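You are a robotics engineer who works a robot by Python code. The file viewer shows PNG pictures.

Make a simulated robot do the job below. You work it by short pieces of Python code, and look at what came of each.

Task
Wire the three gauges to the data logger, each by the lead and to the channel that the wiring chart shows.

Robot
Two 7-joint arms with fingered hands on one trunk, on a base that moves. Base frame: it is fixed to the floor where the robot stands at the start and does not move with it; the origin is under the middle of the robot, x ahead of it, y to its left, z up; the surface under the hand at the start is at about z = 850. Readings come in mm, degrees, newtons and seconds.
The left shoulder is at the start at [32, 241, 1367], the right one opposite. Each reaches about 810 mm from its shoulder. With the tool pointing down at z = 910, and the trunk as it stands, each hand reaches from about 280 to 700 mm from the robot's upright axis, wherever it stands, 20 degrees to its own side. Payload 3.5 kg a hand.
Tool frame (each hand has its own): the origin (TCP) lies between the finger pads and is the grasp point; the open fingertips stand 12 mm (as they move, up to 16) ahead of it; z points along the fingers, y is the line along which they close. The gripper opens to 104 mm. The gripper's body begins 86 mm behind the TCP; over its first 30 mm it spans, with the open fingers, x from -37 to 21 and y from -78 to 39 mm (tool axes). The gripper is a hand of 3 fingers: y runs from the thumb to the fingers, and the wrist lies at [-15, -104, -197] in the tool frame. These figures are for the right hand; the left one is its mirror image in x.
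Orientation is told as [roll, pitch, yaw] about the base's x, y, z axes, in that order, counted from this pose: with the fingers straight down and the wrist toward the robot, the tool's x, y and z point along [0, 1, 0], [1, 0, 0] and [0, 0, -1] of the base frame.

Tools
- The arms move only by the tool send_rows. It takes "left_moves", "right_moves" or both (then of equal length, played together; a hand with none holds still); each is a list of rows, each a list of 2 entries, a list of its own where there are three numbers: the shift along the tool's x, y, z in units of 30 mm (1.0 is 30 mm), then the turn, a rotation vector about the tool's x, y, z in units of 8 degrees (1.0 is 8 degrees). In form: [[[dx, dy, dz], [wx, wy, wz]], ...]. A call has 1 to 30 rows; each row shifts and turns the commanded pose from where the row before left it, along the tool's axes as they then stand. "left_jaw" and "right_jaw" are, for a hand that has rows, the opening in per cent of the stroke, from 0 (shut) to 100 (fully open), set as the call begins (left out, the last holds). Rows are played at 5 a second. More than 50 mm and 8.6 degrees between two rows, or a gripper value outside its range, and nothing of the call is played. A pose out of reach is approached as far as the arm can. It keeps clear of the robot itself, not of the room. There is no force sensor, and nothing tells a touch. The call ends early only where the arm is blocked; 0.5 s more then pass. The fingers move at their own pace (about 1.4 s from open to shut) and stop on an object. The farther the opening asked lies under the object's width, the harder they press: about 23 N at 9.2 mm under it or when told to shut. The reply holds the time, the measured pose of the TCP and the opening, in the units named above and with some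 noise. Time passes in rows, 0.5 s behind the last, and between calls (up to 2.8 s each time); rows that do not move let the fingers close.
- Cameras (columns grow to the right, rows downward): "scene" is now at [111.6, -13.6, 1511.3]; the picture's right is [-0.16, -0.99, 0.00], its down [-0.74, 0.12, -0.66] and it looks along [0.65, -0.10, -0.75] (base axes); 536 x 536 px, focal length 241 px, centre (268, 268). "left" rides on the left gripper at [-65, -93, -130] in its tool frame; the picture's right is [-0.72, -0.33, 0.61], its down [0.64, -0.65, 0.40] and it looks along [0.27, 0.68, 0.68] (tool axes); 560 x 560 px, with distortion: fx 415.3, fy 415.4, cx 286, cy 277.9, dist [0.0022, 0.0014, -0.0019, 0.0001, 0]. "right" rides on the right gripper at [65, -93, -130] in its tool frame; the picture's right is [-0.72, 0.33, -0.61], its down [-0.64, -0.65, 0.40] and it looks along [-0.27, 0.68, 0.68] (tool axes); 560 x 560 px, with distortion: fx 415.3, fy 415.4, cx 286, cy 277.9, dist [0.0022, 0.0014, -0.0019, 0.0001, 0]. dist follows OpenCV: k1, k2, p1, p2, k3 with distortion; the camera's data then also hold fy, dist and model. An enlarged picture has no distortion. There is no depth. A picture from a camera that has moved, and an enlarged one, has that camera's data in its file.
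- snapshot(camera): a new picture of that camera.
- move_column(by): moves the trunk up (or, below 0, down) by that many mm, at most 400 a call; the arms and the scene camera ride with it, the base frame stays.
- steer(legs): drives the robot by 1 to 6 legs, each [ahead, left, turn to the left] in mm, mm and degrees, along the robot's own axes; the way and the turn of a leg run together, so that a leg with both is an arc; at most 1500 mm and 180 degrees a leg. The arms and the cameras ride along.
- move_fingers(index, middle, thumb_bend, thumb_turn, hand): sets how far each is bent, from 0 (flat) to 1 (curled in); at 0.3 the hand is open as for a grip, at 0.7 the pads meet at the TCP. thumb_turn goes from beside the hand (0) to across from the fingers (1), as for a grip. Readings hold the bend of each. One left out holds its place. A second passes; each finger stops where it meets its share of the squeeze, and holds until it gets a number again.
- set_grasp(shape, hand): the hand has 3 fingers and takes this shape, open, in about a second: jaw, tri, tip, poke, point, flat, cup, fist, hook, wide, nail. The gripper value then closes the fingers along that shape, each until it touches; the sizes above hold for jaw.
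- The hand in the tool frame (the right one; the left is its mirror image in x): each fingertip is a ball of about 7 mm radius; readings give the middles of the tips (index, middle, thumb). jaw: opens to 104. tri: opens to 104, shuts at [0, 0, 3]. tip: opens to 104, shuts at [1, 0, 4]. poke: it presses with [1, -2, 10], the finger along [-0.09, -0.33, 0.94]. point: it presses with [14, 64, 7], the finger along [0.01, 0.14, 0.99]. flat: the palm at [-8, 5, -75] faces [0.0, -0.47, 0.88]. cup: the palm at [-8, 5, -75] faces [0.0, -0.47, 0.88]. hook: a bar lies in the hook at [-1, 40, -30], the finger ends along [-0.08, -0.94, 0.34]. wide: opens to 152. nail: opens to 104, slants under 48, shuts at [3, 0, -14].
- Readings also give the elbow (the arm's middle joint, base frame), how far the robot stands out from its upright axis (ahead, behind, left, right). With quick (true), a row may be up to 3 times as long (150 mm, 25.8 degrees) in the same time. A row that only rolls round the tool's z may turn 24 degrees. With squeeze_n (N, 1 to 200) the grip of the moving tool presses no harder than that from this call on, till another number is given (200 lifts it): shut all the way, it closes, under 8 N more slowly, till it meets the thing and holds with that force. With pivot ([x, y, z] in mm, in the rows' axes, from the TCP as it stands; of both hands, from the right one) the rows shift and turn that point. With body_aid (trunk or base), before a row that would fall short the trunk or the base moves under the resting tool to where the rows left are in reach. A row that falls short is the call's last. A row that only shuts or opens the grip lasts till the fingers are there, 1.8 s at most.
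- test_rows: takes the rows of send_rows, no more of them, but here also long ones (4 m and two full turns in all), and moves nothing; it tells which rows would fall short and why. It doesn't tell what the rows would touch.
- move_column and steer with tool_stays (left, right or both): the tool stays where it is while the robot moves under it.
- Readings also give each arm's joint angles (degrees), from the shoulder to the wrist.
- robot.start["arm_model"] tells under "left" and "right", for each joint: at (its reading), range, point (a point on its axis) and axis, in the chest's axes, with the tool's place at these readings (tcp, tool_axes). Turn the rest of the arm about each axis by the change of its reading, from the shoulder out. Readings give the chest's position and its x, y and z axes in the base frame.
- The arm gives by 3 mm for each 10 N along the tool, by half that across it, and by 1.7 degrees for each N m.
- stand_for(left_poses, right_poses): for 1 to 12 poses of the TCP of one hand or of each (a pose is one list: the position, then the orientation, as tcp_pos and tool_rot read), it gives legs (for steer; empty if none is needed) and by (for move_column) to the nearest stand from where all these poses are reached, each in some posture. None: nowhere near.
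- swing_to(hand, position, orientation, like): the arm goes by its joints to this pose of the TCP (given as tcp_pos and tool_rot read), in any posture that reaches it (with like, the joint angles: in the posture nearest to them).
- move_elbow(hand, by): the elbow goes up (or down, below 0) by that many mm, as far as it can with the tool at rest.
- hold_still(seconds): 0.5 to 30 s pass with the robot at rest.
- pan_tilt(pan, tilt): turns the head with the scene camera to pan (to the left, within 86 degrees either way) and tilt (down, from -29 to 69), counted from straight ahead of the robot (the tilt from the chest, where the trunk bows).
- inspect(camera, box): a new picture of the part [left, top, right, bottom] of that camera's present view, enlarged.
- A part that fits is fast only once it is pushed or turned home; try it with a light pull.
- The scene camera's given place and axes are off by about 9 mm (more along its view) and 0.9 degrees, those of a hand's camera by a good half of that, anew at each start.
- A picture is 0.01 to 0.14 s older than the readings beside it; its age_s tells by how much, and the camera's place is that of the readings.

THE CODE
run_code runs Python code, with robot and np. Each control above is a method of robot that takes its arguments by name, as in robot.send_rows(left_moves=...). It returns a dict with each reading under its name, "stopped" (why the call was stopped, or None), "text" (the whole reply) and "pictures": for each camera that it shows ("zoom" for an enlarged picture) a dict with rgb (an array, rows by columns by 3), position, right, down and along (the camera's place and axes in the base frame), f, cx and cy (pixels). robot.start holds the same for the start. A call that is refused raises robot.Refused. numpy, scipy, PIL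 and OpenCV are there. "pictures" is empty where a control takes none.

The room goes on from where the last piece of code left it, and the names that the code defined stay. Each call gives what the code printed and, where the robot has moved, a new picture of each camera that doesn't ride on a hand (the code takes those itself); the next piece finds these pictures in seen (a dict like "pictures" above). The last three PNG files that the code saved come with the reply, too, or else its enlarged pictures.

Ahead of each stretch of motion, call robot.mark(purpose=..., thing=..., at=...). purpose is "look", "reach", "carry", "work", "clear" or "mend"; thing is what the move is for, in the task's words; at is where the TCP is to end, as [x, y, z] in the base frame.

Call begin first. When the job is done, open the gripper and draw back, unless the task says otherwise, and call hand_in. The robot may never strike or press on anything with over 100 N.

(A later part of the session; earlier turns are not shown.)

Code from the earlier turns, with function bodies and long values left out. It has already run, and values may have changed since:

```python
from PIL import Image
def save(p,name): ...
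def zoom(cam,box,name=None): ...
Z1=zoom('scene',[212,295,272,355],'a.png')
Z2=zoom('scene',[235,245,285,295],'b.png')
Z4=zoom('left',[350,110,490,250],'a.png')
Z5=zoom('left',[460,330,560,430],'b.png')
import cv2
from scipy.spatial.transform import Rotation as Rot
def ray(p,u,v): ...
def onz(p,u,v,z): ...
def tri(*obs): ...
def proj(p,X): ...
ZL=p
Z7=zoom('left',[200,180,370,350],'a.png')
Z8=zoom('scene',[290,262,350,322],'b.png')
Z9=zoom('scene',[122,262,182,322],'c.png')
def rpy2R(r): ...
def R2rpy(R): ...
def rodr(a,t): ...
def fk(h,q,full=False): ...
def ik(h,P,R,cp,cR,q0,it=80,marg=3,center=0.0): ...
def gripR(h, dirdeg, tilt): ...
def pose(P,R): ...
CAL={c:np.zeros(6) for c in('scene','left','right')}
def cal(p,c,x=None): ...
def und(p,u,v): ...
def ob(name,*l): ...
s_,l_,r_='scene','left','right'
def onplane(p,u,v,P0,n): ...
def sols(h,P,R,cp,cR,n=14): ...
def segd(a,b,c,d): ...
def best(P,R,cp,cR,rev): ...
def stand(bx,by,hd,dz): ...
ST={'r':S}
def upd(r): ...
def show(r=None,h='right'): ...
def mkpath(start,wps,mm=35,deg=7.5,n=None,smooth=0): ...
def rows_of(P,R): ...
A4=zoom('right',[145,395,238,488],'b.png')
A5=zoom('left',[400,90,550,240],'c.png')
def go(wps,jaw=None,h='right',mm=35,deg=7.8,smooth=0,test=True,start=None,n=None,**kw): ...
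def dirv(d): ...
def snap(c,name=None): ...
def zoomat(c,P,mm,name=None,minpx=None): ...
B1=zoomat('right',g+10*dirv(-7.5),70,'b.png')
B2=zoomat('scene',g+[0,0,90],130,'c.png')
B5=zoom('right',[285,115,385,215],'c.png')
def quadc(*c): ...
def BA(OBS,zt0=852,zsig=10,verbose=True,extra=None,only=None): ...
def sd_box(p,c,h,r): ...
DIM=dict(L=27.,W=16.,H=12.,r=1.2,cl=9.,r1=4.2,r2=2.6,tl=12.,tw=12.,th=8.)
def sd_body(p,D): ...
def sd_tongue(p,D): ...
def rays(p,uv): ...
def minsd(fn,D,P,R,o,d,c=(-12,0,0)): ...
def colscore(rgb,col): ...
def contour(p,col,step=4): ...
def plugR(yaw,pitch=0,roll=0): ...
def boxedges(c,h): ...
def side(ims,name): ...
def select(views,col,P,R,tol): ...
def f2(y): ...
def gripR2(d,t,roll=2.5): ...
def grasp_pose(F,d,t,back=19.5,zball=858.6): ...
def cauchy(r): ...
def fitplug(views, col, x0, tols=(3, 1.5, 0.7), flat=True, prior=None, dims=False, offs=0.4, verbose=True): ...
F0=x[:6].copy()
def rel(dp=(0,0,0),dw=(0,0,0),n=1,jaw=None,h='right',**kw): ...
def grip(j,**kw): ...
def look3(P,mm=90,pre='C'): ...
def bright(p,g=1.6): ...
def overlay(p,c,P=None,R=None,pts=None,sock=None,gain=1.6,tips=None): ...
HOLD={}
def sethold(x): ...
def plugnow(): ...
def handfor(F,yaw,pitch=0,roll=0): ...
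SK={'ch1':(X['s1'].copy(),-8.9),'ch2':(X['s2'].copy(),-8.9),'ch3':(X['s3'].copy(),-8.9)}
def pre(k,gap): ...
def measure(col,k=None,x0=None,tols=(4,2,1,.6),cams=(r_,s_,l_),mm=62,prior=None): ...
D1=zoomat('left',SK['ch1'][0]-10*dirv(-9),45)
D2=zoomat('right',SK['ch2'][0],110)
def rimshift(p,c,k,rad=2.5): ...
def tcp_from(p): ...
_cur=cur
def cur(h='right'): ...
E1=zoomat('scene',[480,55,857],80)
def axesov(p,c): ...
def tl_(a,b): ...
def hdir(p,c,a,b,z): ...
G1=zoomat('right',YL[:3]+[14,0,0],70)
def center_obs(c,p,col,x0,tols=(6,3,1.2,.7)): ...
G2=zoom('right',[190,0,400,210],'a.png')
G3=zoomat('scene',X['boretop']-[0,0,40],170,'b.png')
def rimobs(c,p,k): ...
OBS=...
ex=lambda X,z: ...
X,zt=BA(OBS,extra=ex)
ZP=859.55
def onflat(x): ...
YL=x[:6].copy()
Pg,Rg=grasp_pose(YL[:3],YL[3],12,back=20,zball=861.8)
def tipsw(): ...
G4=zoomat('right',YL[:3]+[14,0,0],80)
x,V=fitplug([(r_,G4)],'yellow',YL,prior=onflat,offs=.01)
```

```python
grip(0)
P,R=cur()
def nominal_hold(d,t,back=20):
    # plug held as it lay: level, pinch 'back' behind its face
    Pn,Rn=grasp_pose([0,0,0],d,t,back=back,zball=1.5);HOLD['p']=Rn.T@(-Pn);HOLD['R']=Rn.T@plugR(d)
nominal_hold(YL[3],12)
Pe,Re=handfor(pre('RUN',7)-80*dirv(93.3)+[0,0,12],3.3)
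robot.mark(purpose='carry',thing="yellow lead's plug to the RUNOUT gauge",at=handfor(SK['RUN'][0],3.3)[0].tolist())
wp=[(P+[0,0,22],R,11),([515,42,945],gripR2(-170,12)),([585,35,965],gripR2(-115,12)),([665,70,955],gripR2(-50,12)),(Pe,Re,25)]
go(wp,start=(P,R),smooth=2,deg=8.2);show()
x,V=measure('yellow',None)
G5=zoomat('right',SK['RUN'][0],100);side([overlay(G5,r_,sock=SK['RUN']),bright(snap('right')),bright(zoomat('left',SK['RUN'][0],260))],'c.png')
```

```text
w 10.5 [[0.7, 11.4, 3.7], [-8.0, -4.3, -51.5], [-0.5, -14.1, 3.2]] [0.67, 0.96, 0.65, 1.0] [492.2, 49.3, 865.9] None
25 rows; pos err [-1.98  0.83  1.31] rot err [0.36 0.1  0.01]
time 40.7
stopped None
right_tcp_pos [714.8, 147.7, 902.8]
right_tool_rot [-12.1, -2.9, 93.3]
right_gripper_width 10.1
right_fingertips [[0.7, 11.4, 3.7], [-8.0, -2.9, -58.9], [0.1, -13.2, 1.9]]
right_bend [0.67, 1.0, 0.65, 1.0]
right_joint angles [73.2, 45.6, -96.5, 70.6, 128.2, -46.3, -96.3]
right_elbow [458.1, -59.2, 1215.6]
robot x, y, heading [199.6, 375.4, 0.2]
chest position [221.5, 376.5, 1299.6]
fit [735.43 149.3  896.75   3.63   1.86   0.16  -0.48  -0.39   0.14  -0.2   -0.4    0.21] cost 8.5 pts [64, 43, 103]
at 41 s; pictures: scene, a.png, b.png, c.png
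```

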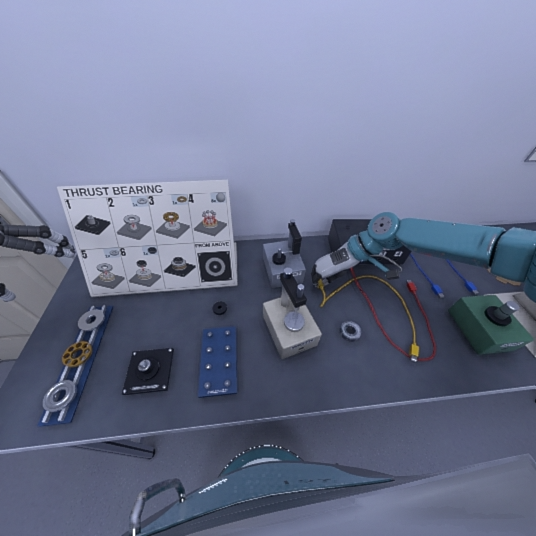

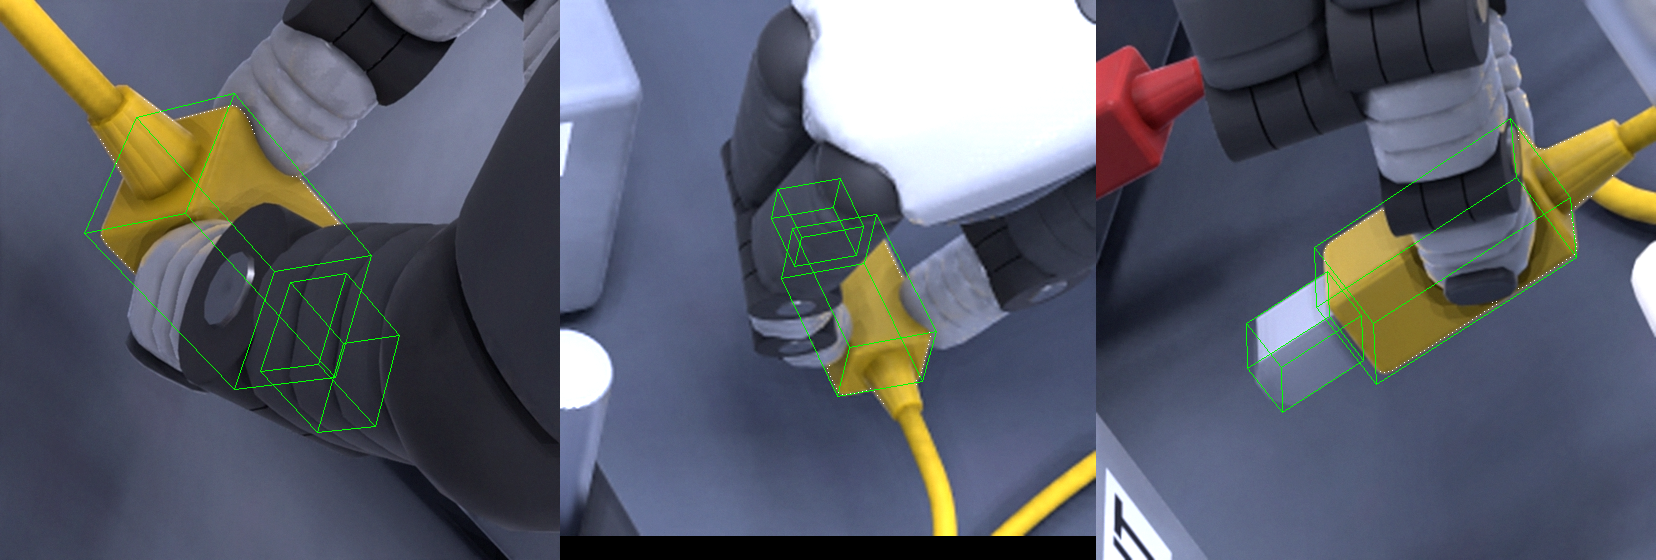

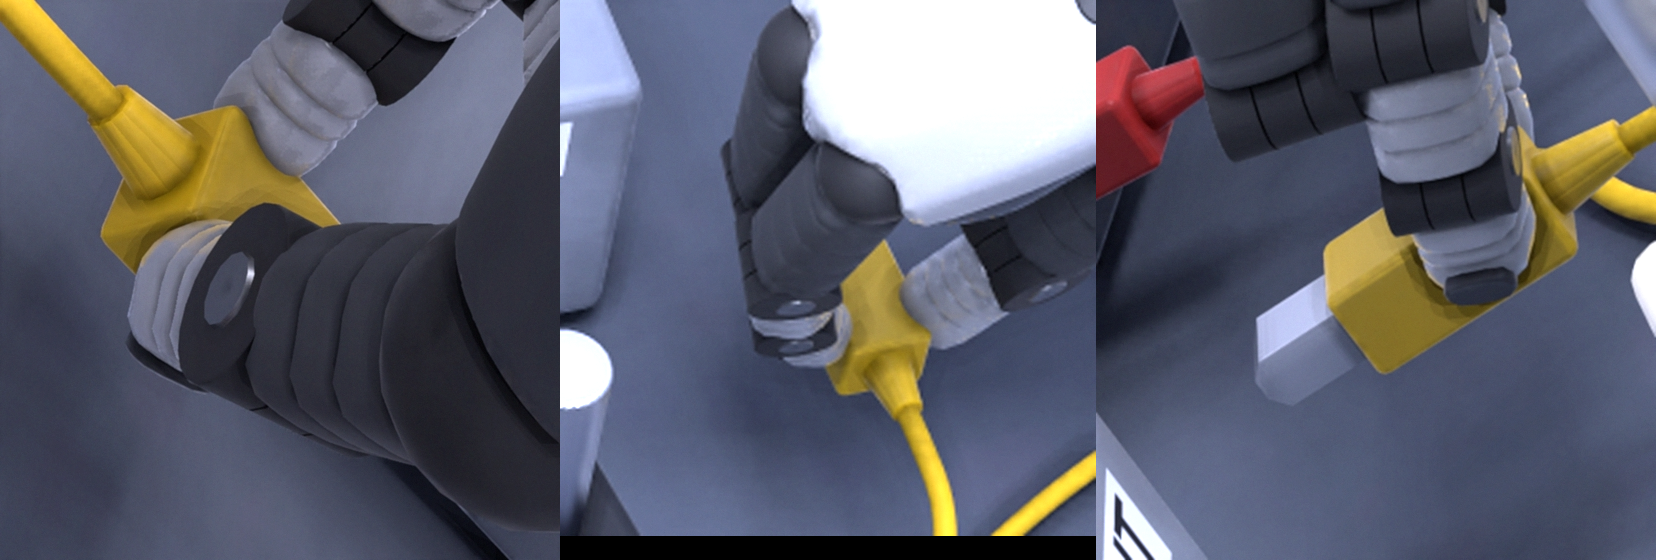

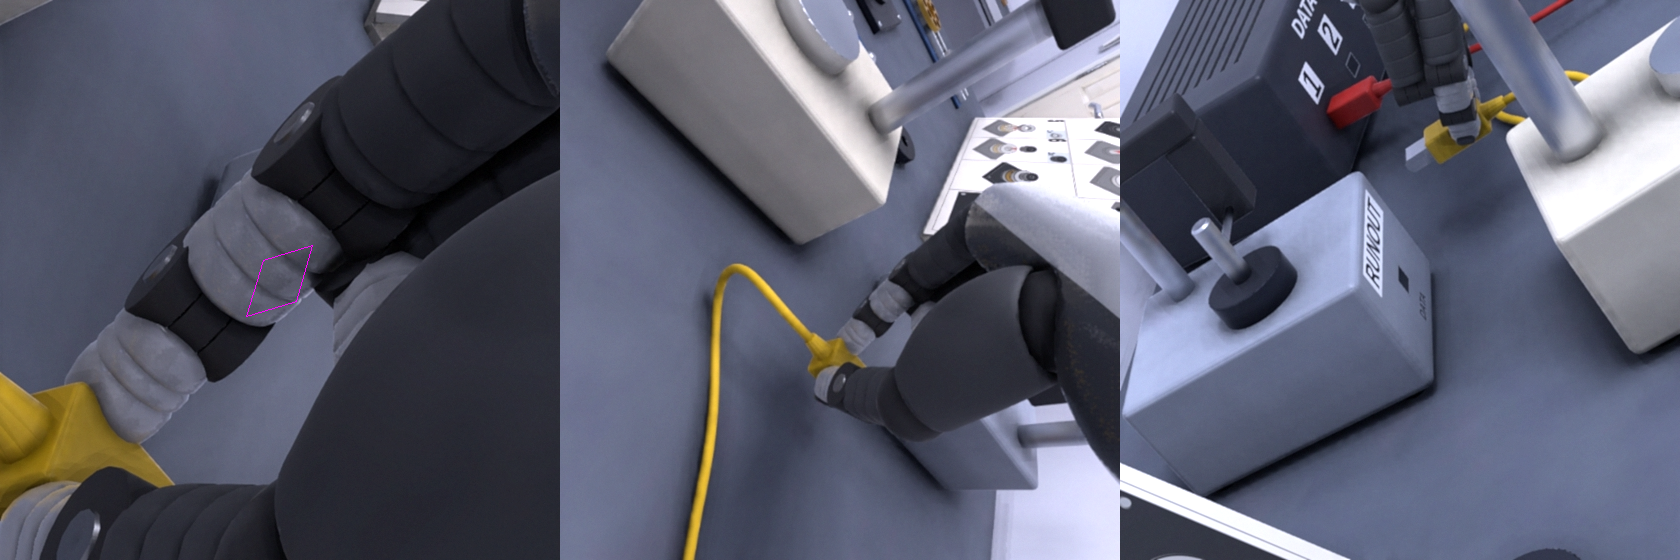

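```python
def shifted(p,c,sh):
    # returns a picture whose camera is moved so that things appear shifted by sh (mm, picture right/down)
    q=dict(p);q['position']=np.array(p['position'])-sh[0]*np.array(p['right'])-sh[1]*np.array(p['down']);return q
def rect(p,c,k,yr=(-42,42),zr=(-20,33),res=5):
    q=cal(p,c);S0,d=SK[k];Rs=plugR(d);ys=np.arange(yr[1],yr[0],-1/res);zs=np.arange(zr[1],zr[0],-1/res)
    W=S0+ys[None,:,None]*Rs[:,1]+zs[:,None,None]*Rs[:,2];D=W-q['position'];z=D@q['along']
    u=q['cx']+q['f']*(D@q['right'])/z-.5;v=q['cy']+q.get('fy',q['f'])*(D@q['down'])/z-.5
    g=p['rgb'].astype(np.float32).mean(2)
    return cv2.remap(g,u.astype(np.float32),v.astype(np.float32),cv2.INTER_LINEAR,borderMode=cv2.BORDER_CONSTANT,borderValue=np.nan)
def gradf(g):
    m=np.isfinite(g);g=np.log(np.where(m,g,np.nanmean(g))+20);g=cv2.GaussianBlur(g,(0,0),1.6)
    gx,gy=cv2.Sobel(g,cv2.CV_32F,1,0),cv2.Sobel(g,cv2.CV_32F,0,1);n=np.hypot(gx,gy)+.15;m=cv2.erode(m.astype(np.uint8),np.ones((11,11)))
    return np.dstack([gx/n*m,gy/n*m]).astype(np.float32)
REF={}
def register(p,c,k,rad=20):
    A=gradf(rect(p,c,k));B=REF[k];cc=cv2.matchTemplate(A,B[rad:-rad,rad:-rad],cv2.TM_CCORR)/(B[rad:-rad,rad:-rad]**2).sum()
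    i,j=np.unravel_index(cc.argmax(),cc.shape);sc_=cc[i,j]
    if not(0<i<2*rad and 0<j<2*rad):return 0,np.zeros(2)
    di=i-rad+.5*(cc[i-1,j]-cc[i+1,j])/(cc[i-1,j]-2*sc_+cc[i+1,j]);dj=j-rad+.5*(cc[i,j-1]-cc[i,j+1])/(cc[i,j-1]-2*sc_+cc[i,j+1])
    q=cal(p,c);S0,d=SK[k];S1=S0+plugR(d)@[0,-dj/5,-di/5];k_=p['f']/((S0-q['position'])@q['along'])
    return float(sc_),(proj(q,S1)-proj(q,S0))/k_
def setref(k,c,p):
    s,sh=rimshift(p,c,k);g=rect(shifted(p,c,sh),c,k);REF[k]=gradf(g);print(k,'ref rim',s,sh);return g
gs=[setref('RUN',l_,Z7),setref('ch2',s_,ZL),setref('ch3',s_,ZL),setref('WID',s_,Z9),setref('BORE',s_,Z8)]
G6=zoomat('left',SK['RUN'][0]+[0,0,8],110);G7=zoomat('scene',SK['RUN'][0]+[0,0,8],110)
for c,p in((r_,B5),(l_,G6),(s_,G7),(l_,A5)):print(c,register(p,c,'RUN'),rimshift(p,c,'RUN'))
gs+=[rect(B5,r_,'RUN'),rect(G6,l_,'RUN'),rect(G7,s_,'RUN')]
Image.fromarray(np.clip(np.nan_to_num(np.vstack([np.hstack(gs[:4]),np.hstack(gs[4:])]))*1.6,0,255).astype(np.uint8)).save('a.png')
```

```text
RUN ref rim 20.407192 [-1.26  0.62]
ch2 ref rim 30.849918 [ 0.26 -0.46]
ch3 ref rim 29.579798 [ 0.22 -0.34]
WID ref rim 15.872296 [0.9  0.42]
BORE ref rim 28.658253 [ 0.38 -0.06]
right (0.8904504776000977, array([0.04, 0.63])) (np.float32(29.659164), array([0.26, 0.54]))
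left (0.8780803084373474, array([0.29, 0.73])) (np.float32(21.534481), array([ 0.3 , -0.06]))
scene (0.3403284251689911, array([-0.69,  0.22])) (np.float32(1.5683224), array([-2.42,  0.02]))
left (0.7833955883979797, array([0.19, 0.4 ])) (np.float32(6.527803), array([ 0.22, -0.46]))
at 41 s; pictures: a.png
```

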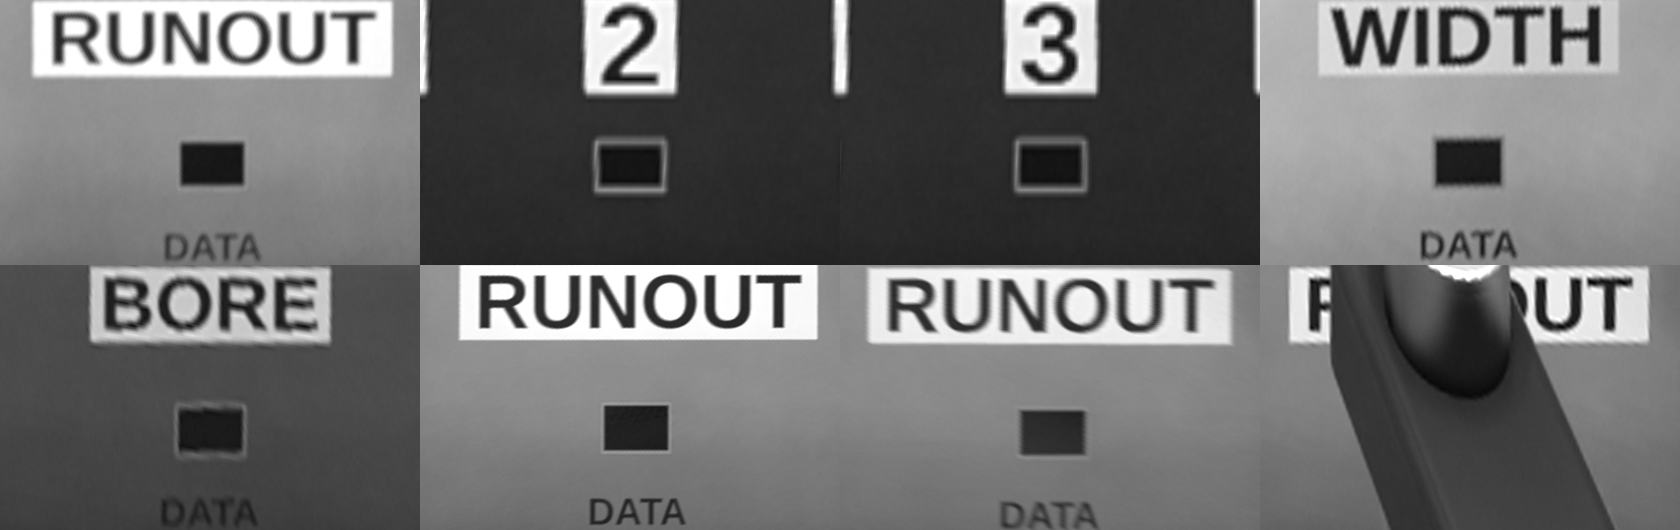

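```python
def rect(p,c,k,yr=(-62,42),zr=(-26,37),res=5,_r=rect): return _r(p,c,k,yr,zr,res)
def darkshift(p,c,k):
    g=rect(p,c,k);g=np.nan_to_num(g,nan=np.nanmean(g));j0,i0=210,185;sub=g[i0-40:i0+41,j0-50:j0+51]
    lo=np.median(g[i0-8:i0+8,j0-15:j0+15]);hi=max(np.median(sub[:6]),lo+8);m=(cv2.GaussianBlur(sub,(0,0),1)<lo+.5*(hi-lo) if k not in('ch1','ch2','ch3') else cv2.GaussianBlur(sub,(0,0),1)<hi+3).astype(np.uint8)
    n,lab,st,cen=cv2.connectedComponentsWithStats(m,connectivity=4);l=lab[40,50];dj,di=cen[l]-[50,40]
    q=cal(p,c);S0,d=SK[k];S1=S0+plugR(d)@[0,-dj/5,-di/5];k_=p['f']/((S0-q['position'])@q['along'])
    return st[l,2:4]/5,(proj(q,S1)-proj(q,S0))/k_
def setref(k,c,p):
    s,sh=darkshift(p,c,k);g=rect(shifted(p,c,sh),c,k);REF[k]=gradf(g);print(k,'mouth',s,sh,rimshift(p,c,k)[1]);return g
gs=[setref('RUN',r_,B5),setref('ch2',s_,ZL),setref('ch3',s_,ZL),setref('WID',s_,Z9),setref('BORE',s_,Z8)]
def measure(col,k=None,x0=None,tols=(4,2,1,.6),cams=(r_,s_,l_),mm=62,prior=None,minsc=.14):
    x0=plugnow() if x0 is None else np.array(x0[:6])
    c=x0[:3]-8*dirv(x0[3]);views=[];offs=[]
    for cm in cams:
        p=zoomat(cm,c,mm if cm==r_ else mm+12);o=.9
        if k:
            pr=zoomat(cm,SK[k][0]+plugR(SK[k][1])@[0,-12,6],125);s,sh=register(pr,cm,k);print(cm,'reg',round(s,2),sh)
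            if s>minsc:p=shifted(p,cm,sh);o=.2
        views.append((cm,p));offs+=[o,o]
    x,V=fitplug(views,col,x0,flat=False,tols=tols,prior=prior,offs=np.array(offs))
    side([overlay(p,c,x[:3],plugR(*x[3:6]),uv,sock=SK.get(k),gain=1.7) for c,p,uv,o,d in V],'a.png')
    side([bright(p,1.7) for c,p in views],'b.png')
    if k:
        Rs=plugR(SK[k][1]);tp=x[:3]+plugR(*x[3:6])@[DIM['tl'],0,0];print('tip in socket frame',Rs.T@(tp-SK[k][0]),'face',Rs.T@(x[:3]-SK[k][0]),'dyaw,pitch,roll',round(x[3]-SK[k][1],2),x[4:6])
    return x,V
def cur(h='right'):
    if h!='right':return _cur(h)
    P,R=tcp_from(snap('right'));P2,R2=_cur('right');return (P+P2)/2,Rot.from_matrix([R,R2]).mean().as_matrix()
sethold(x)
Pt,Rt=handfor(pre('RUN',5),3.3);P,R=cur()
go([(Pt-30*dirv(93.3)+[0,0,2],Rt,25),(Pt,Rt,15)],start=(P,R));show()
x,V=measure('yellow','RUN',cams=(r_,l_))
```

```text
RUN mouth [12.8  8.8] [0.23 0.54] [0.26 0.54]
ch2 mouth [12.   7.6] [ 0.26 -0.45] [ 0.26 -0.46]
ch3 mouth [12.   7.6] [ 0.28 -0.37] [ 0.22 -0.34]
WID mouth [13.4  9.6] [0.33 0.22] [0.9  0.42]
BORE mouth [12.6  8.6] [ 0.41 -0.08] [ 0.38 -0.06]
hold [-18.29  -0.46  10.08] [  -0.85 -166.09   -3.88]
5 rows; pos err [ 1.68 -1.08 -0.75] rot err [-0.37  0.34 -0.13]
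time 42.4
stopped None
right_tcp_pos [717.6, 227.4, 889.9]
right_tool_rot [-13.6, -2.4, 92.9]
right_gripper_width 10.1
right_fingertips [[0.7, 11.4, 3.7], [-8.0, -2.9, -58.9], [0.1, -13.2, 1.9]]
right_bend [0.67, 1.0, 0.65, 1.0]
right_joint angles [74.9, 37.7, -101.6, 73.9, 122.7, -36.0, -85.4]
right_elbow [485.0, -27.2, 1206.4]
robot x, y, heading [199.6, 375.5, 0.2]
chest position [221.7, 375.9, 1297.1]
right reg 0.2 [-0.21 -0.51]
left reg 0.82 [0.24 0.71]
fit [737.79 226.53 883.7    3.36   0.31  -0.94  -0.08  -0.03  -0.09   0.02] cost 6.1 pts [78, 134]
tip in socket frame [-3.35 -2.67 -0.94] face [-15.15  -2.68  -0.87] dyaw,pitch,roll 0.06 [ 0.31 -0.94]
at 43 s; pictures: scene, a.png, b.png
```

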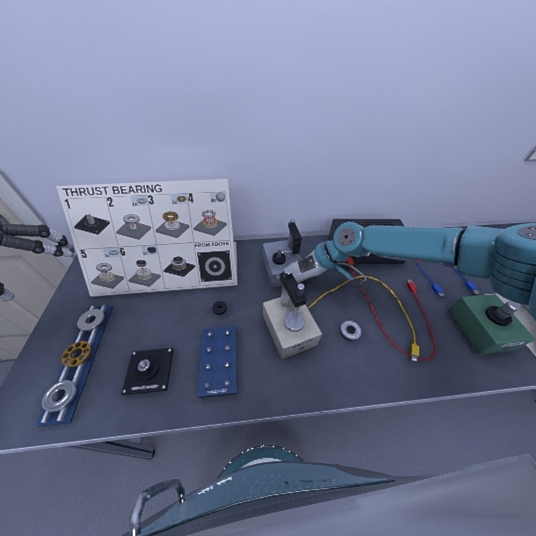

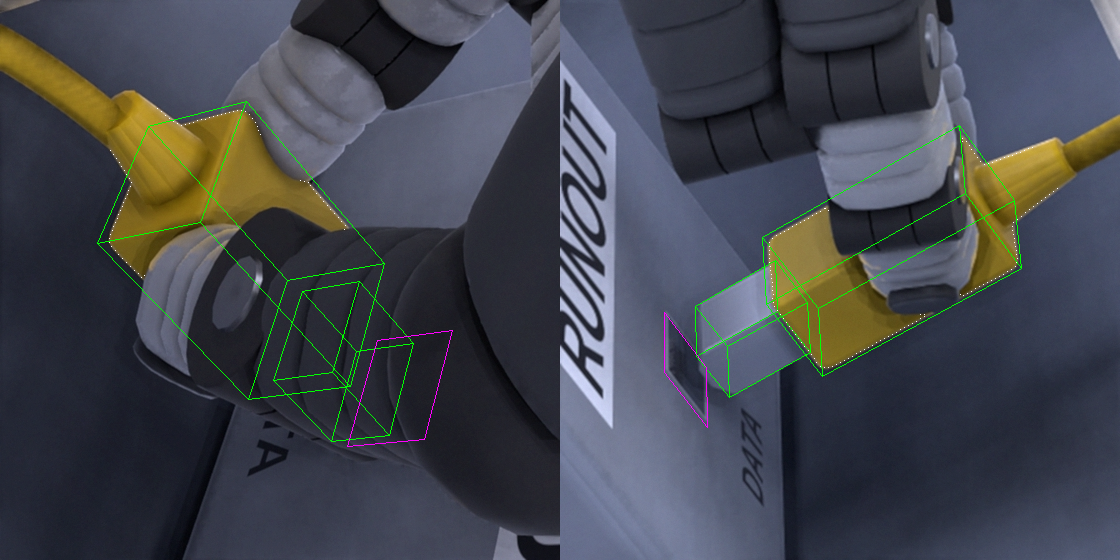

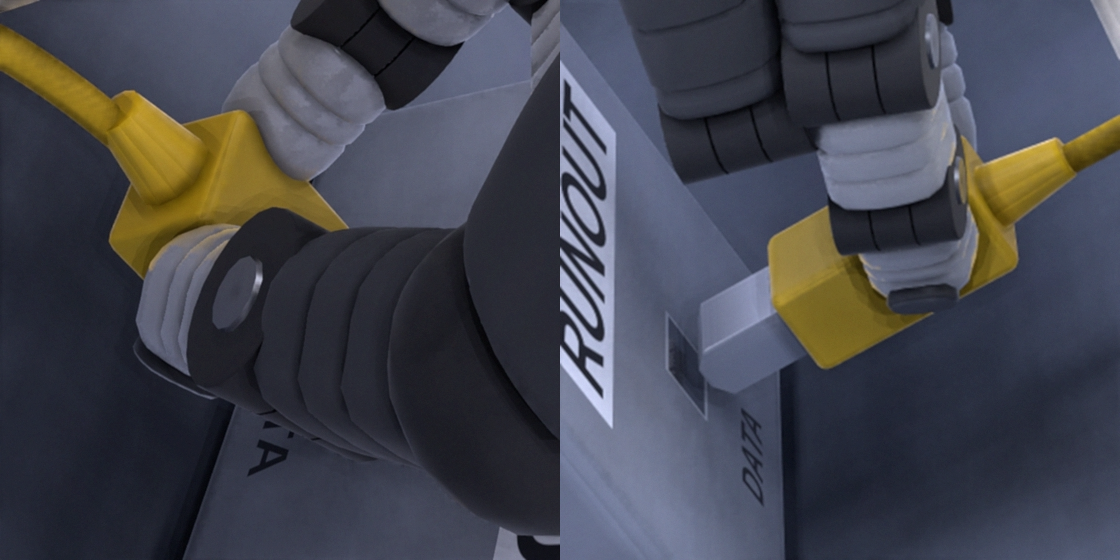

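```python
def insock(k,x):
    Rs=plugR(SK[k][1]);return Rs.T@(x[:3]+plugR(*x[3:6])@[DIM['tl'],0,0]-SK[k][0])
def align(k,x,gap,dyaw=0,n=1):
    sethold(x);Pt,Rt=handfor(pre(k,gap),SK[k][1]+dyaw);P,R=cur()
    return rel(Pt-P,np.degrees(Rot.from_matrix(Rt@R.T).as_rotvec()),n=n)
align('RUN',x,1.5)
x,V=measure('yellow','RUN',cams=(r_,l_))
```

```text
hold [-18.31  -1.96   9.97] [  -1.24 -166.12   -4.73]
moved [0.87 2.25 0.89] turned [ 0.88 -0.57 -0.  ] at [718.47 229.49 890.1 ] [-14.2, -3.2, 93.0] w 10.1 stopped None
right reg 0.22 [-0.25  0.66]
left reg 0.81 [0.2  0.69]
fit [738.66 230.05 885.23   4.03  -0.57  -0.38  -0.11  -0.05  -0.12   0.01] cost 6.5 pts [79, 135]
tip in socket frame [-2.29  0.93  0.77] face [-14.09   0.78   0.65] dyaw,pitch,roll 0.73 [-0.57 -0.38]
at 44 s; pictures: scene, a.png, b.png
```

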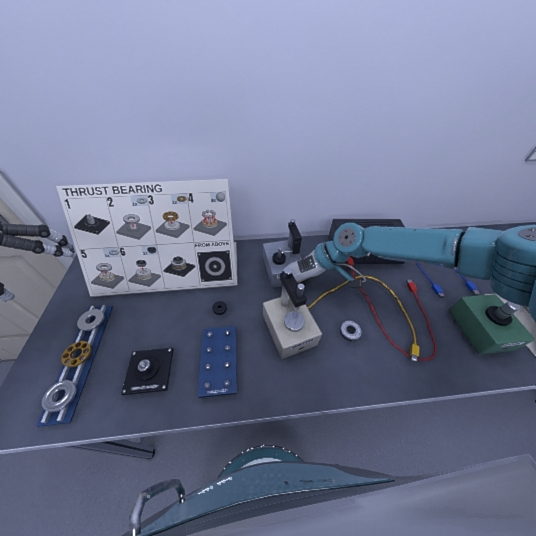

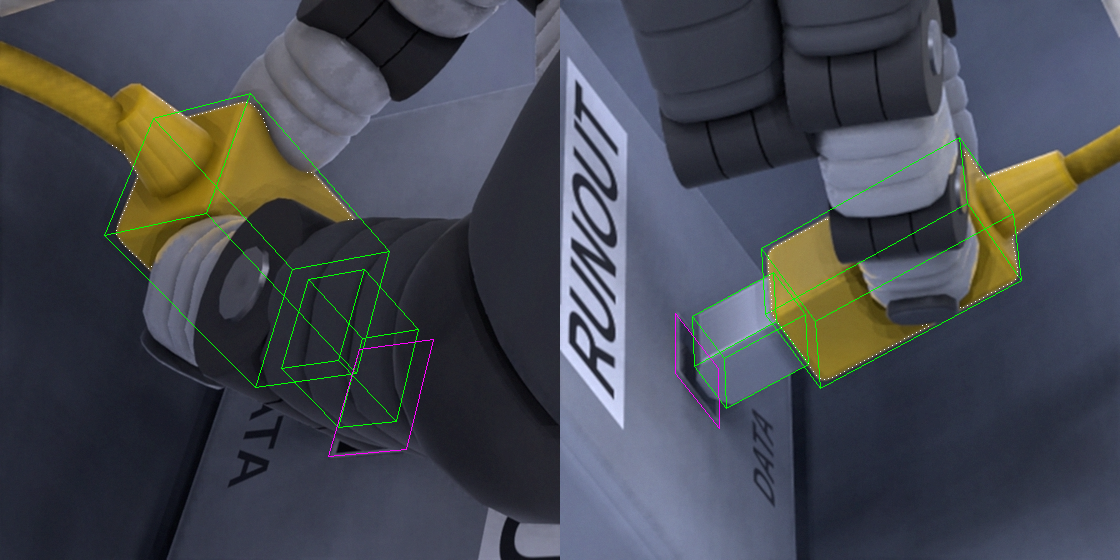

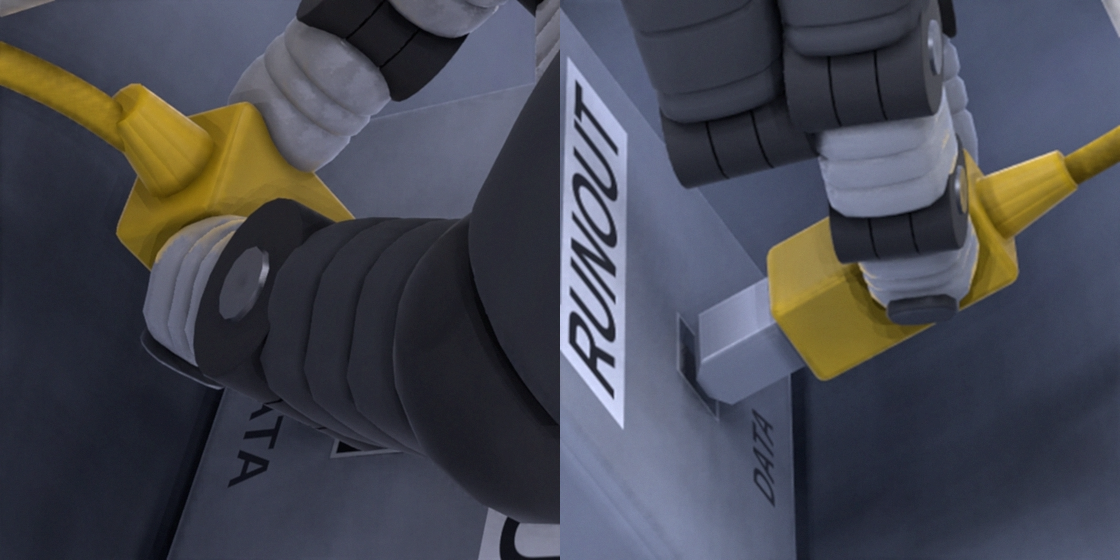

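```python
def push(k,x,extra=4.5,corr=.8,lat=-.8,dyaw=1.5):
    Rs=plugR(SK[k][1]);e=insock(k,x);P,R=cur();sethold(x)
    a=Rs@[max(0,-e[0]-1.0),-corr*e[1],-corr*e[2]];tot=-e[0]+DIM['tl']
    b=Rs@[-e[0]+6,-corr*e[1],-corr*e[2]];c=Rs@[tot+extra,-corr*e[1]+lat,-corr*e[2]]
    R2=Rot.from_euler('z',dyaw,degrees=True).as_matrix()@R;Rm=Rot.from_euler('z',dyaw/3,degrees=True).as_matrix()@R;Rn=Rot.from_euler('z',dyaw*2/3,degrees=True).as_matrix()@R
    Ps=np.array([P,P+a,P+(a+b)/2,P+b,P+b+(c-b)/3,P+b+(c-b)*2/3,P+c]);Rs_=np.array([R,R,R,R,Rm,Rn,R2])
    robot.mark(purpose='work',thing=NAME[k],at=(P+c).tolist())
    r=upd(robot.send_rows(right_moves=rows_of(Ps,Rs_)));p,_=cur();print('asked',Rs.T@c,'moved',Rs.T@(p-P),r['stopped'],r['right_fingertips'])
NAME={'RUN':"yellow lead's plug into the RUNOUT gauge",'ch2':"yellow lead's plug into channel 2",'ch3':"blue lead's plug into channel 3",'WID':"red lead's plug into the WIDTH gauge",'BORE':"blue lead's plug into the BORE gauge"}
push('RUN',x)
x0=plugnow();x0[:3]-=2*dirv(3.3)
x,V=measure('yellow','RUN',cams=(r_,l_),x0=x0)
```

```text
hold [-18.53  -0.68   9.52] [  -2.24 -166.35   -5.03]
asked [18.59 -1.55 -0.62] moved [12.93  2.47  0.44] None [[0.7, 11.4, 3.7], [-8.0, -2.9, -58.9], [4.4, -13.2, 2.5]]
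right reg 0.14 [ 1.17 -0.71]
left reg 0.16 [-1.29 -2.08]
fit [749.48 231.39 881.98  -4.28   1.5    1.2   -0.39   0.13  -0.02   0.  ] cost 6.1 pts [44, 134]
tip in socket frame [ 8.49 -0.06 -2.9 ] face [-3.21  1.5  -2.59] dyaw,pitch,roll -7.58 [1.5 1.2]
at 45 s; pictures: scene, a.png, b.png
```

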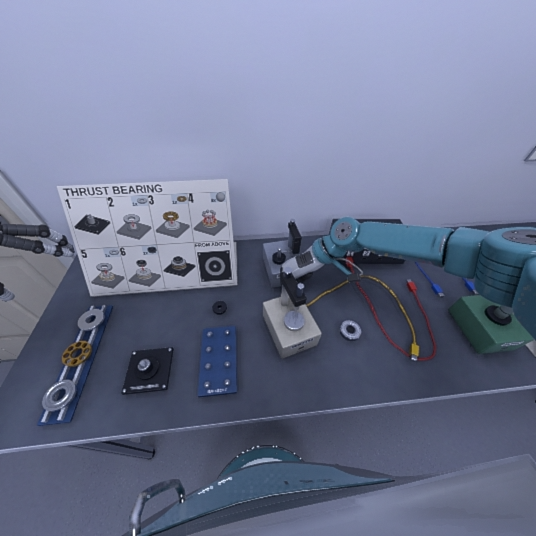

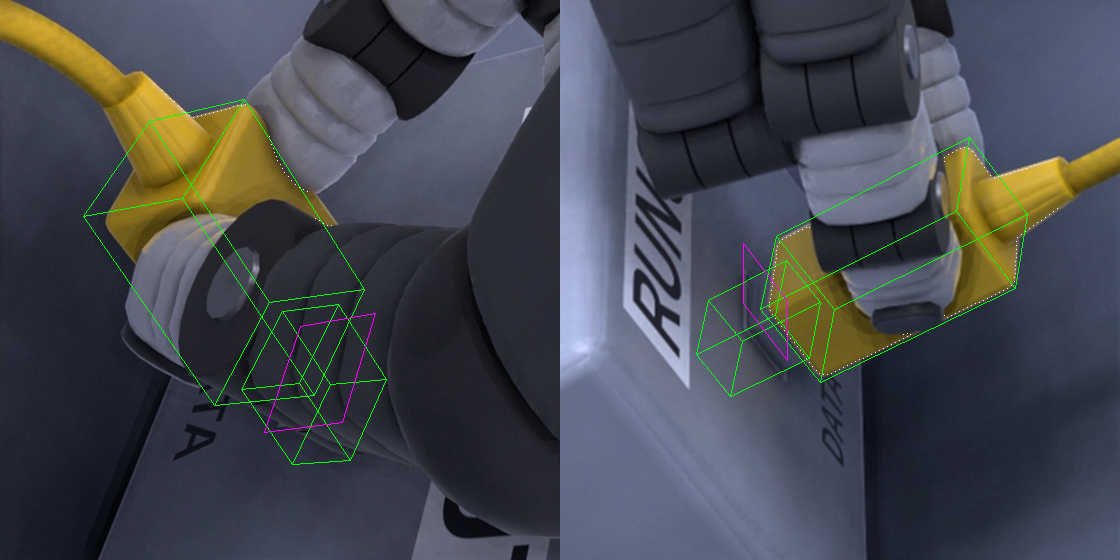

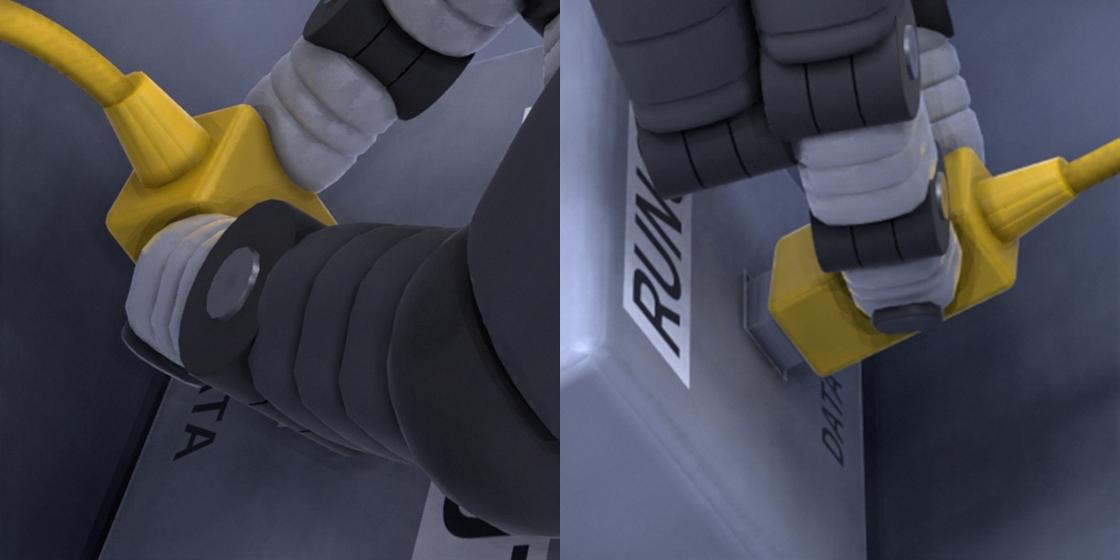

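```python
rel(2.5*dirv(3.3)-4*dirv(93.3),dw=[0,0,1.5],n=3);print(ST['r']['right_fingertips'])
x,V=measure('yellow','RUN',cams=(r_,l_),x0=np.r_[SK['RUN'][0]-1.5*dirv(3.3),1,0,0],minsc=.19)
```

```text
moved [ 4.25 -3.56  0.62] turned [-0.15 -0.06  1.4 ] at [735.38 229.07 891.04] [-13.7, -3.5, 96.2] w 10.1 stopped None
[[0.7, 11.4, 3.7], [-8.0, -2.9, -58.9], [1.5, -12.4, 1.6]]
right reg 0.13 [0.85 0.07]
left reg 0.13 [-1.22 -1.93]
fit [754.22 230.15 884.51   3.66   0.91   1.83   0.04   0.41   0.11   0.09] cost 5.0 pts [79, 133]
tip in socket frame [13.26  0.06 -0.25] face [ 1.46 -0.01 -0.06] dyaw,pitch,roll 0.36 [0.91 1.83]
at 46 s; pictures: scene, a.png, b.png
```

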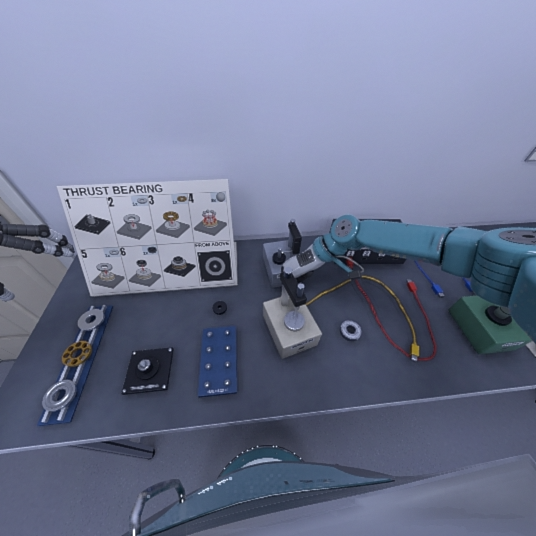

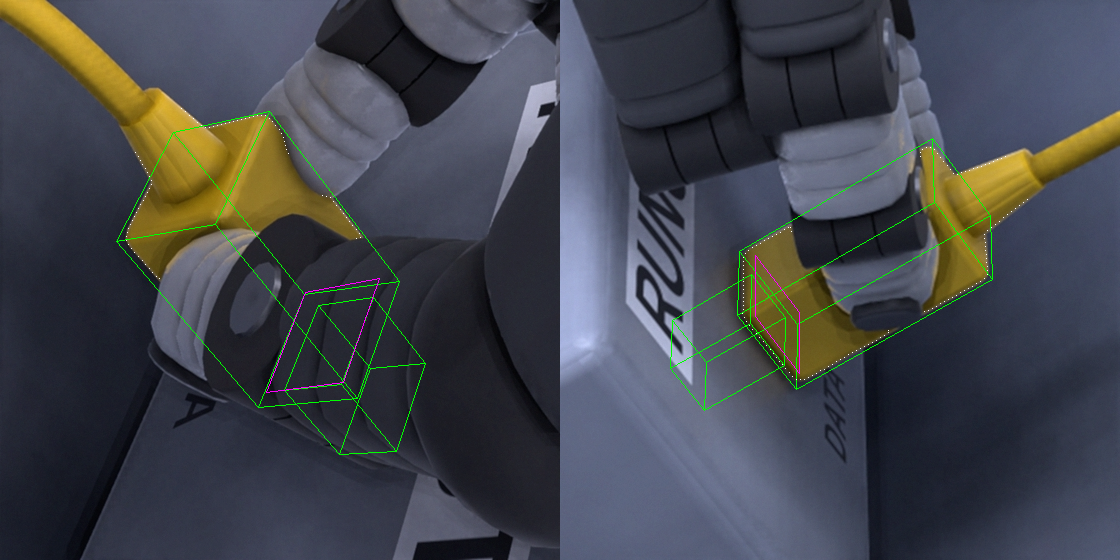

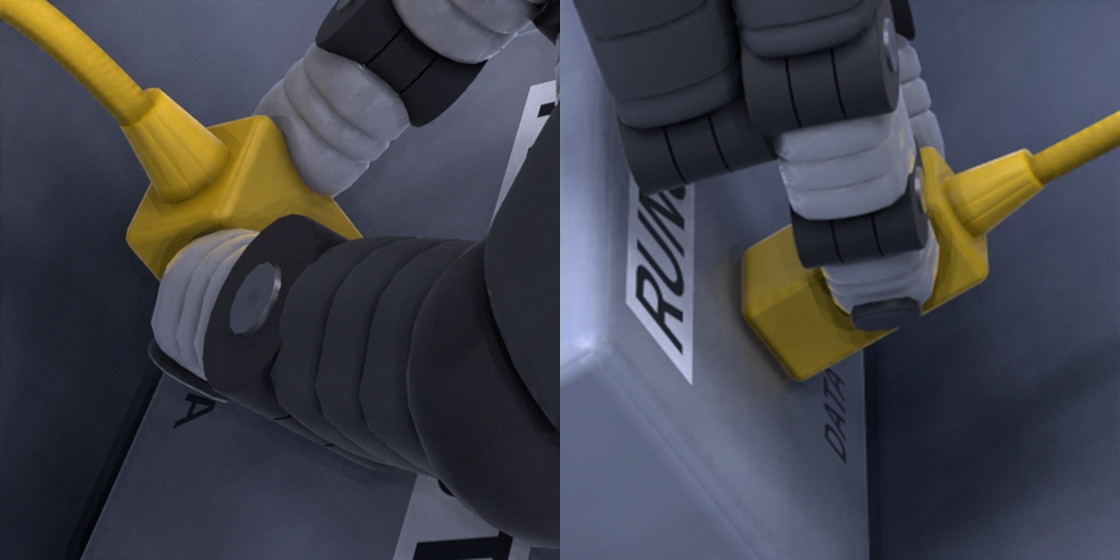

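```python
def pullcheck(k,mm,cam=l_):
    c=SK[k][0]-10*dirv(SK[k][1]);p=snap(cam);q=cal(p,cam);u,v=proj(q,c);w=int(45*p['f']/((c-q['position'])@q['along']));box=[int(u-w),int(v-w),int(u+w),int(v+w)]
    a=zoom(cam,box);rel(-mm*dirv(SK[k][1]),n=2);print(ST['r']['right_fingertips']);b=zoom(cam,box);side([bright(a),bright(b)],'a.png')
pullcheck('RUN',7.5)
```

```text
moved [-2.84 -0.14 -0.26] turned [ 0.08 -0.12 -0.27] at [732.54 228.93 890.78] [-13.8, -3.5, 95.9] w 9.7 stopped None
[[0.7, 11.4, 3.7], [-8.0, -2.9, -58.9], [1.3, -12.9, 3.4]]
at 47 s; pictures: scene, a.png
```

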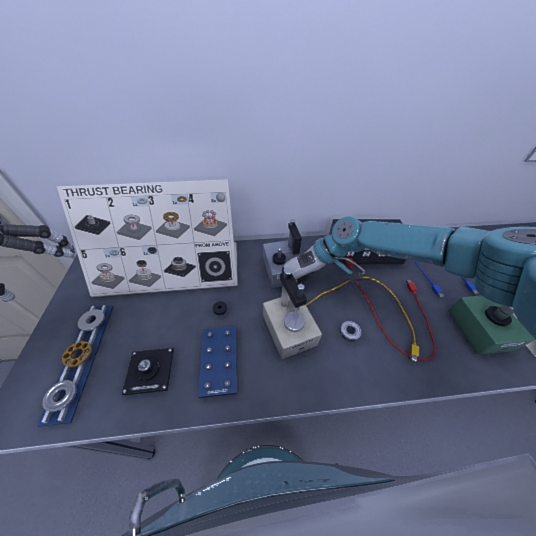

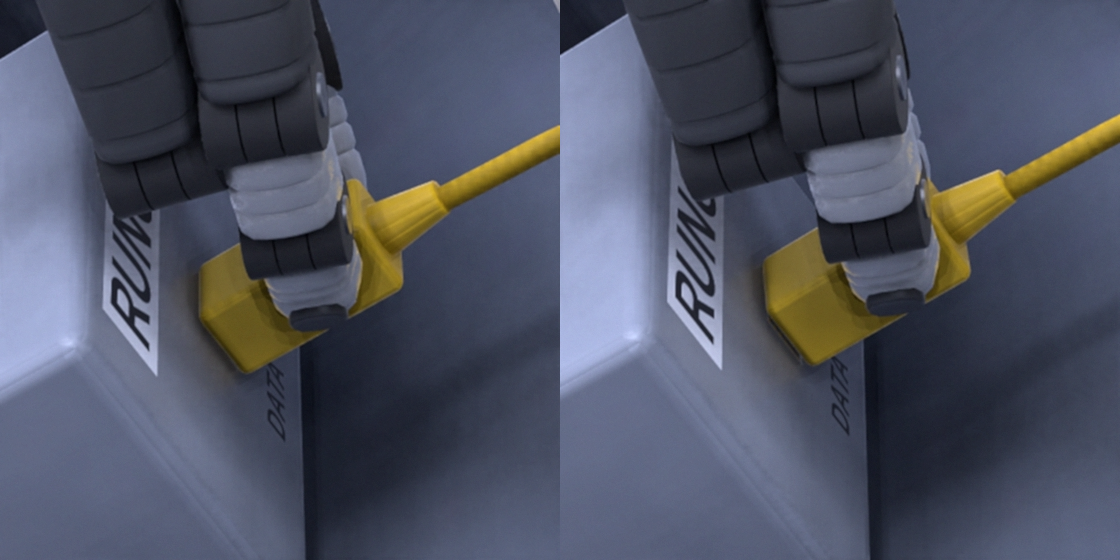

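```python
E4=zoomat('scene',[490,-60,860],70);E5=zoomat('left',[490,-60,860],90)
pG=G1; print(proj(cal(E4,s_),[480,-60,860]))
side([bright(E4),bright(E5),bright(zoomat('scene',[600,20,860],420))],'a.png')
```

```text
[312.61 333.01]
at 47 s; pictures: a.png
```

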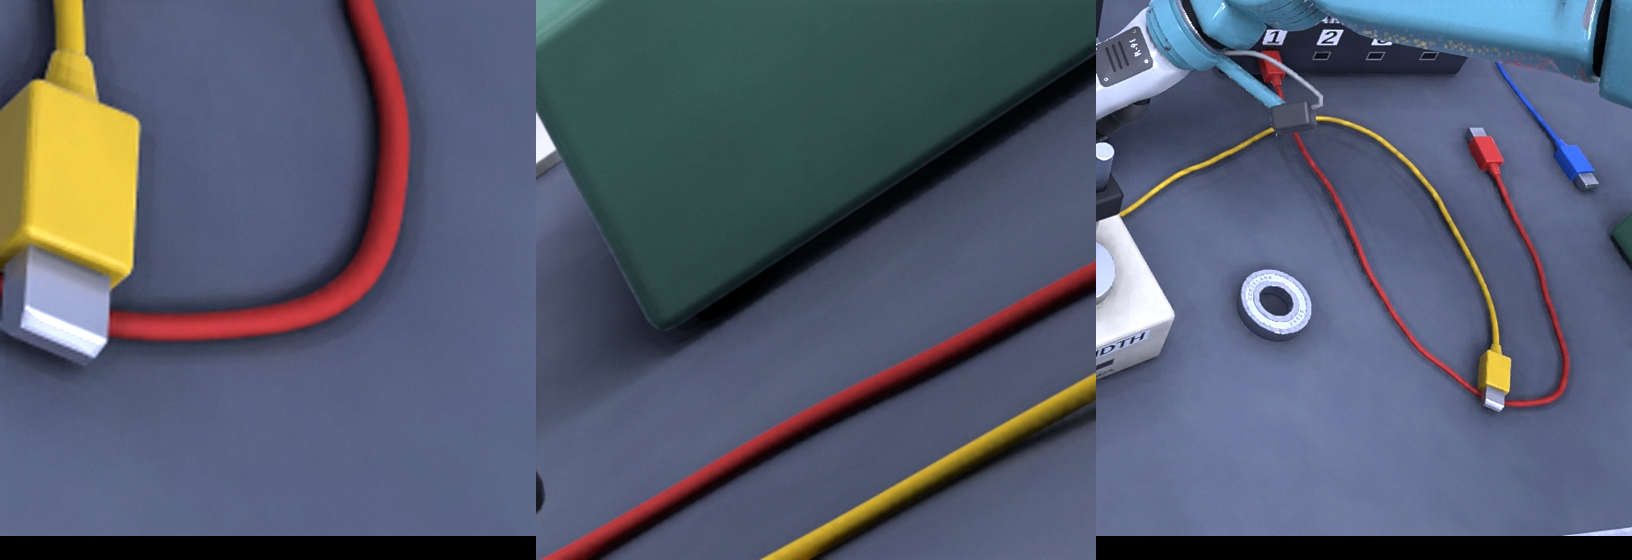

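```python
c0=onz(cal(E4,s_),65,260,862);print(c0)
E4=zoomat('scene',c0+[8,0,0],64)
res=[]
for yaw in(135,150,165):
    x,V=fitplug([(s_,E4)],'yellow',np.r_[c0[:2],860.5,yaw,-3,0],tols=(6,3,1.5,.7),flat=False,offs=.01,prior=lambda x:[(x[2]-860.5)/1,(x[4]+2)/3,x[5]/6]);res.append((x,V))
side([overlay(E4,s_,x[:3],plugR(*x[3:6]),V[0][2]) for x,V in res],'a.png')
```

```text
[495.65 -27.63 862.  ]
fit [494.7  -26.61 860.48 144.87  -2.1    1.24   0.    -0.  ] cost 0.8 pts [113]
fit [494.7  -26.61 860.48 144.87  -2.1    1.24   0.    -0.  ] cost 0.8 pts [113]
fit [494.7  -26.61 860.48 144.87  -2.1    1.24   0.    -0.  ] cost 0.8 pts [113]
at 47 s; pictures: a.png
```

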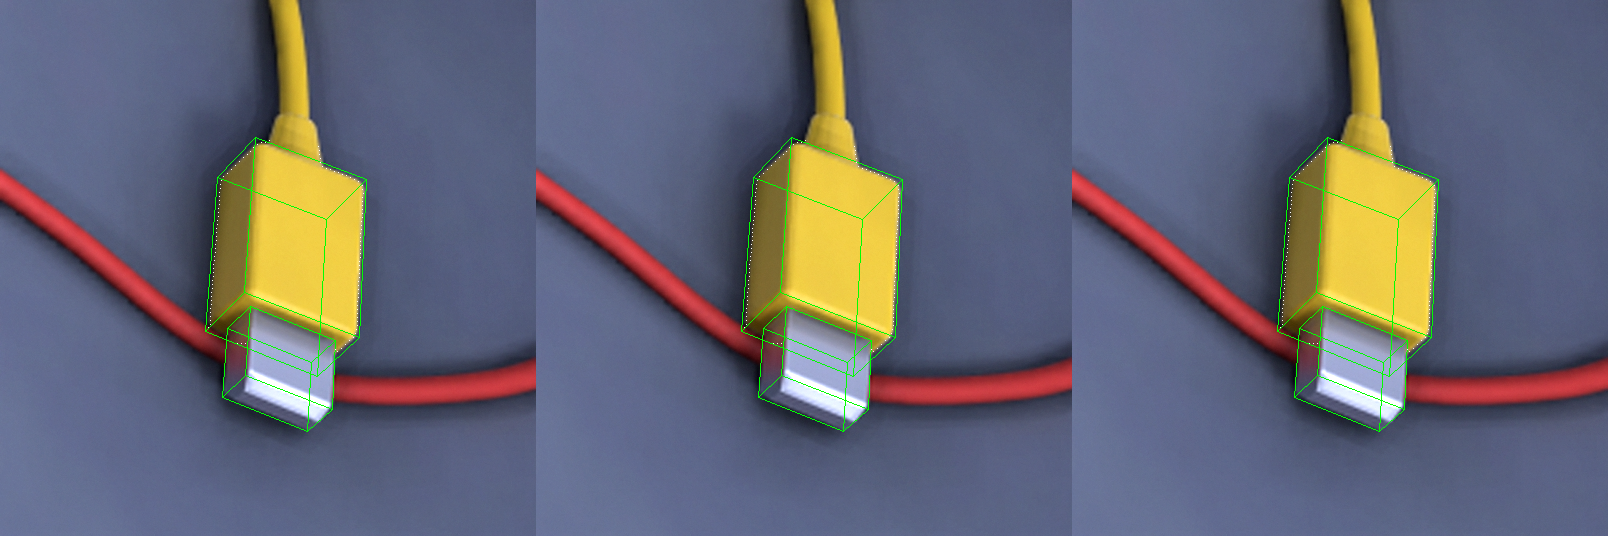

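```python
YR=res[1][0][:6].copy()
cpN=np.array(ST['r']['chest position']);cRN=np.array(ST['r']['chest axes']).T
def chest(dx=0,dy=0,hd=0,dz=0):
    b=np.array([199.6,375.5,0]);Rz=Rot.from_euler('z',hd,degrees=True).as_matrix();Ry=Rot.from_euler('y',-dz*1.76/70,degrees=True).as_matrix()
    return b+Rz@(cpN-b+[-dz/7,0,dz])+[dx,dy,0],Rz@Ry@cRN
for stn in[(0,0,0,0),(0,60,0,0),(0,0,0,40),(0,-60,0,0)]:
  for t in(0,12,20,30):
    Pg,Rg=grasp_pose(YR[:3],YR[3],t,zball=862);Pi,Ri=grasp_pose(SK['ch2'][0]+6*dirv(-9),-8.9,t,zball=886)
    a=best(Pg,Rg,*chest(*stn),True);b=best(Pi,Ri,*chest(*stn),False)
    print(stn,t,round(a[0]),None if a[1] is None else a[1].round(),round(b[0]),None if b[1] is None else b[1].round())
```

```text
(0, 0, 0, 0) 0 -99 None -99 None
(0, 0, 0, 0) 12 8 [  63.   58.  -95.   94.   71. -102.  164.] -99 None
(0, 0, 0, 0) 20 15 [  70.   55. -103.   86.   80. -100.  155.] 9 [  63.   29.  -20.   11.   79.  -73. -127.]
(0, 0, 0, 0) 30 14 [  72.   51. -107.   75.   89. -101.  143.] 41 [  43.   35.  -16.   43.   85.  -66. -120.]
(0, 60, 0, 0) 0 8 [  45.   65.  -74.   99.   53. -103.  164.] -99 None
(0, 60, 0, 0) 12 16 [ 62.  63. -94.  89.  69. -99. 154.] -99 None
(0, 60, 0, 0) 20 16 [ 67.  59. -99.  80.  76. -99. 145.] -99 None
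(0, 60, 0, 0) 30 14 [  69.   54. -104.   67.   84. -101.  133.] -99 None
(0, 0, 0, 40) 0 5 [  30.   51.  -59.   95.   42. -110.  164.] -99 None
(0, 0, 0, 40) 12 12 [  54.   53.  -89.   85.   66. -100.  160.] -99 None
(0, 0, 0, 40) 20 17 [ 61.  50. -99.  77.  77. -98. 152.] -99 None
(0, 0, 0, 40) 30 16 [  63.   45. -103.   64.   85.  -99.  139.] 12 [  54.   28.  -12.   14.   82.  -65. -140.]
(0, -60, 0, 0) 0 -99 None -99 None
(0, -60, 0, 0) 12 -99 None 16 [  62.   25.  -26.   18.   79.  -75. -113.]
(0, -60, 0, 0) 20 7 [  71.   49. -106.   90.   85. -100.  165.] 42 [  48.   32.  -24.   44.   82.  -69. -106.]
(0, -60, 0, 0) 30 15 [  74.   45. -110.   79.   94. -100.  153.] 56 [  41.   41.  -35.   58.   94.  -53. -107.]
at 47 s; pictures: none, as the robot has not moved
```

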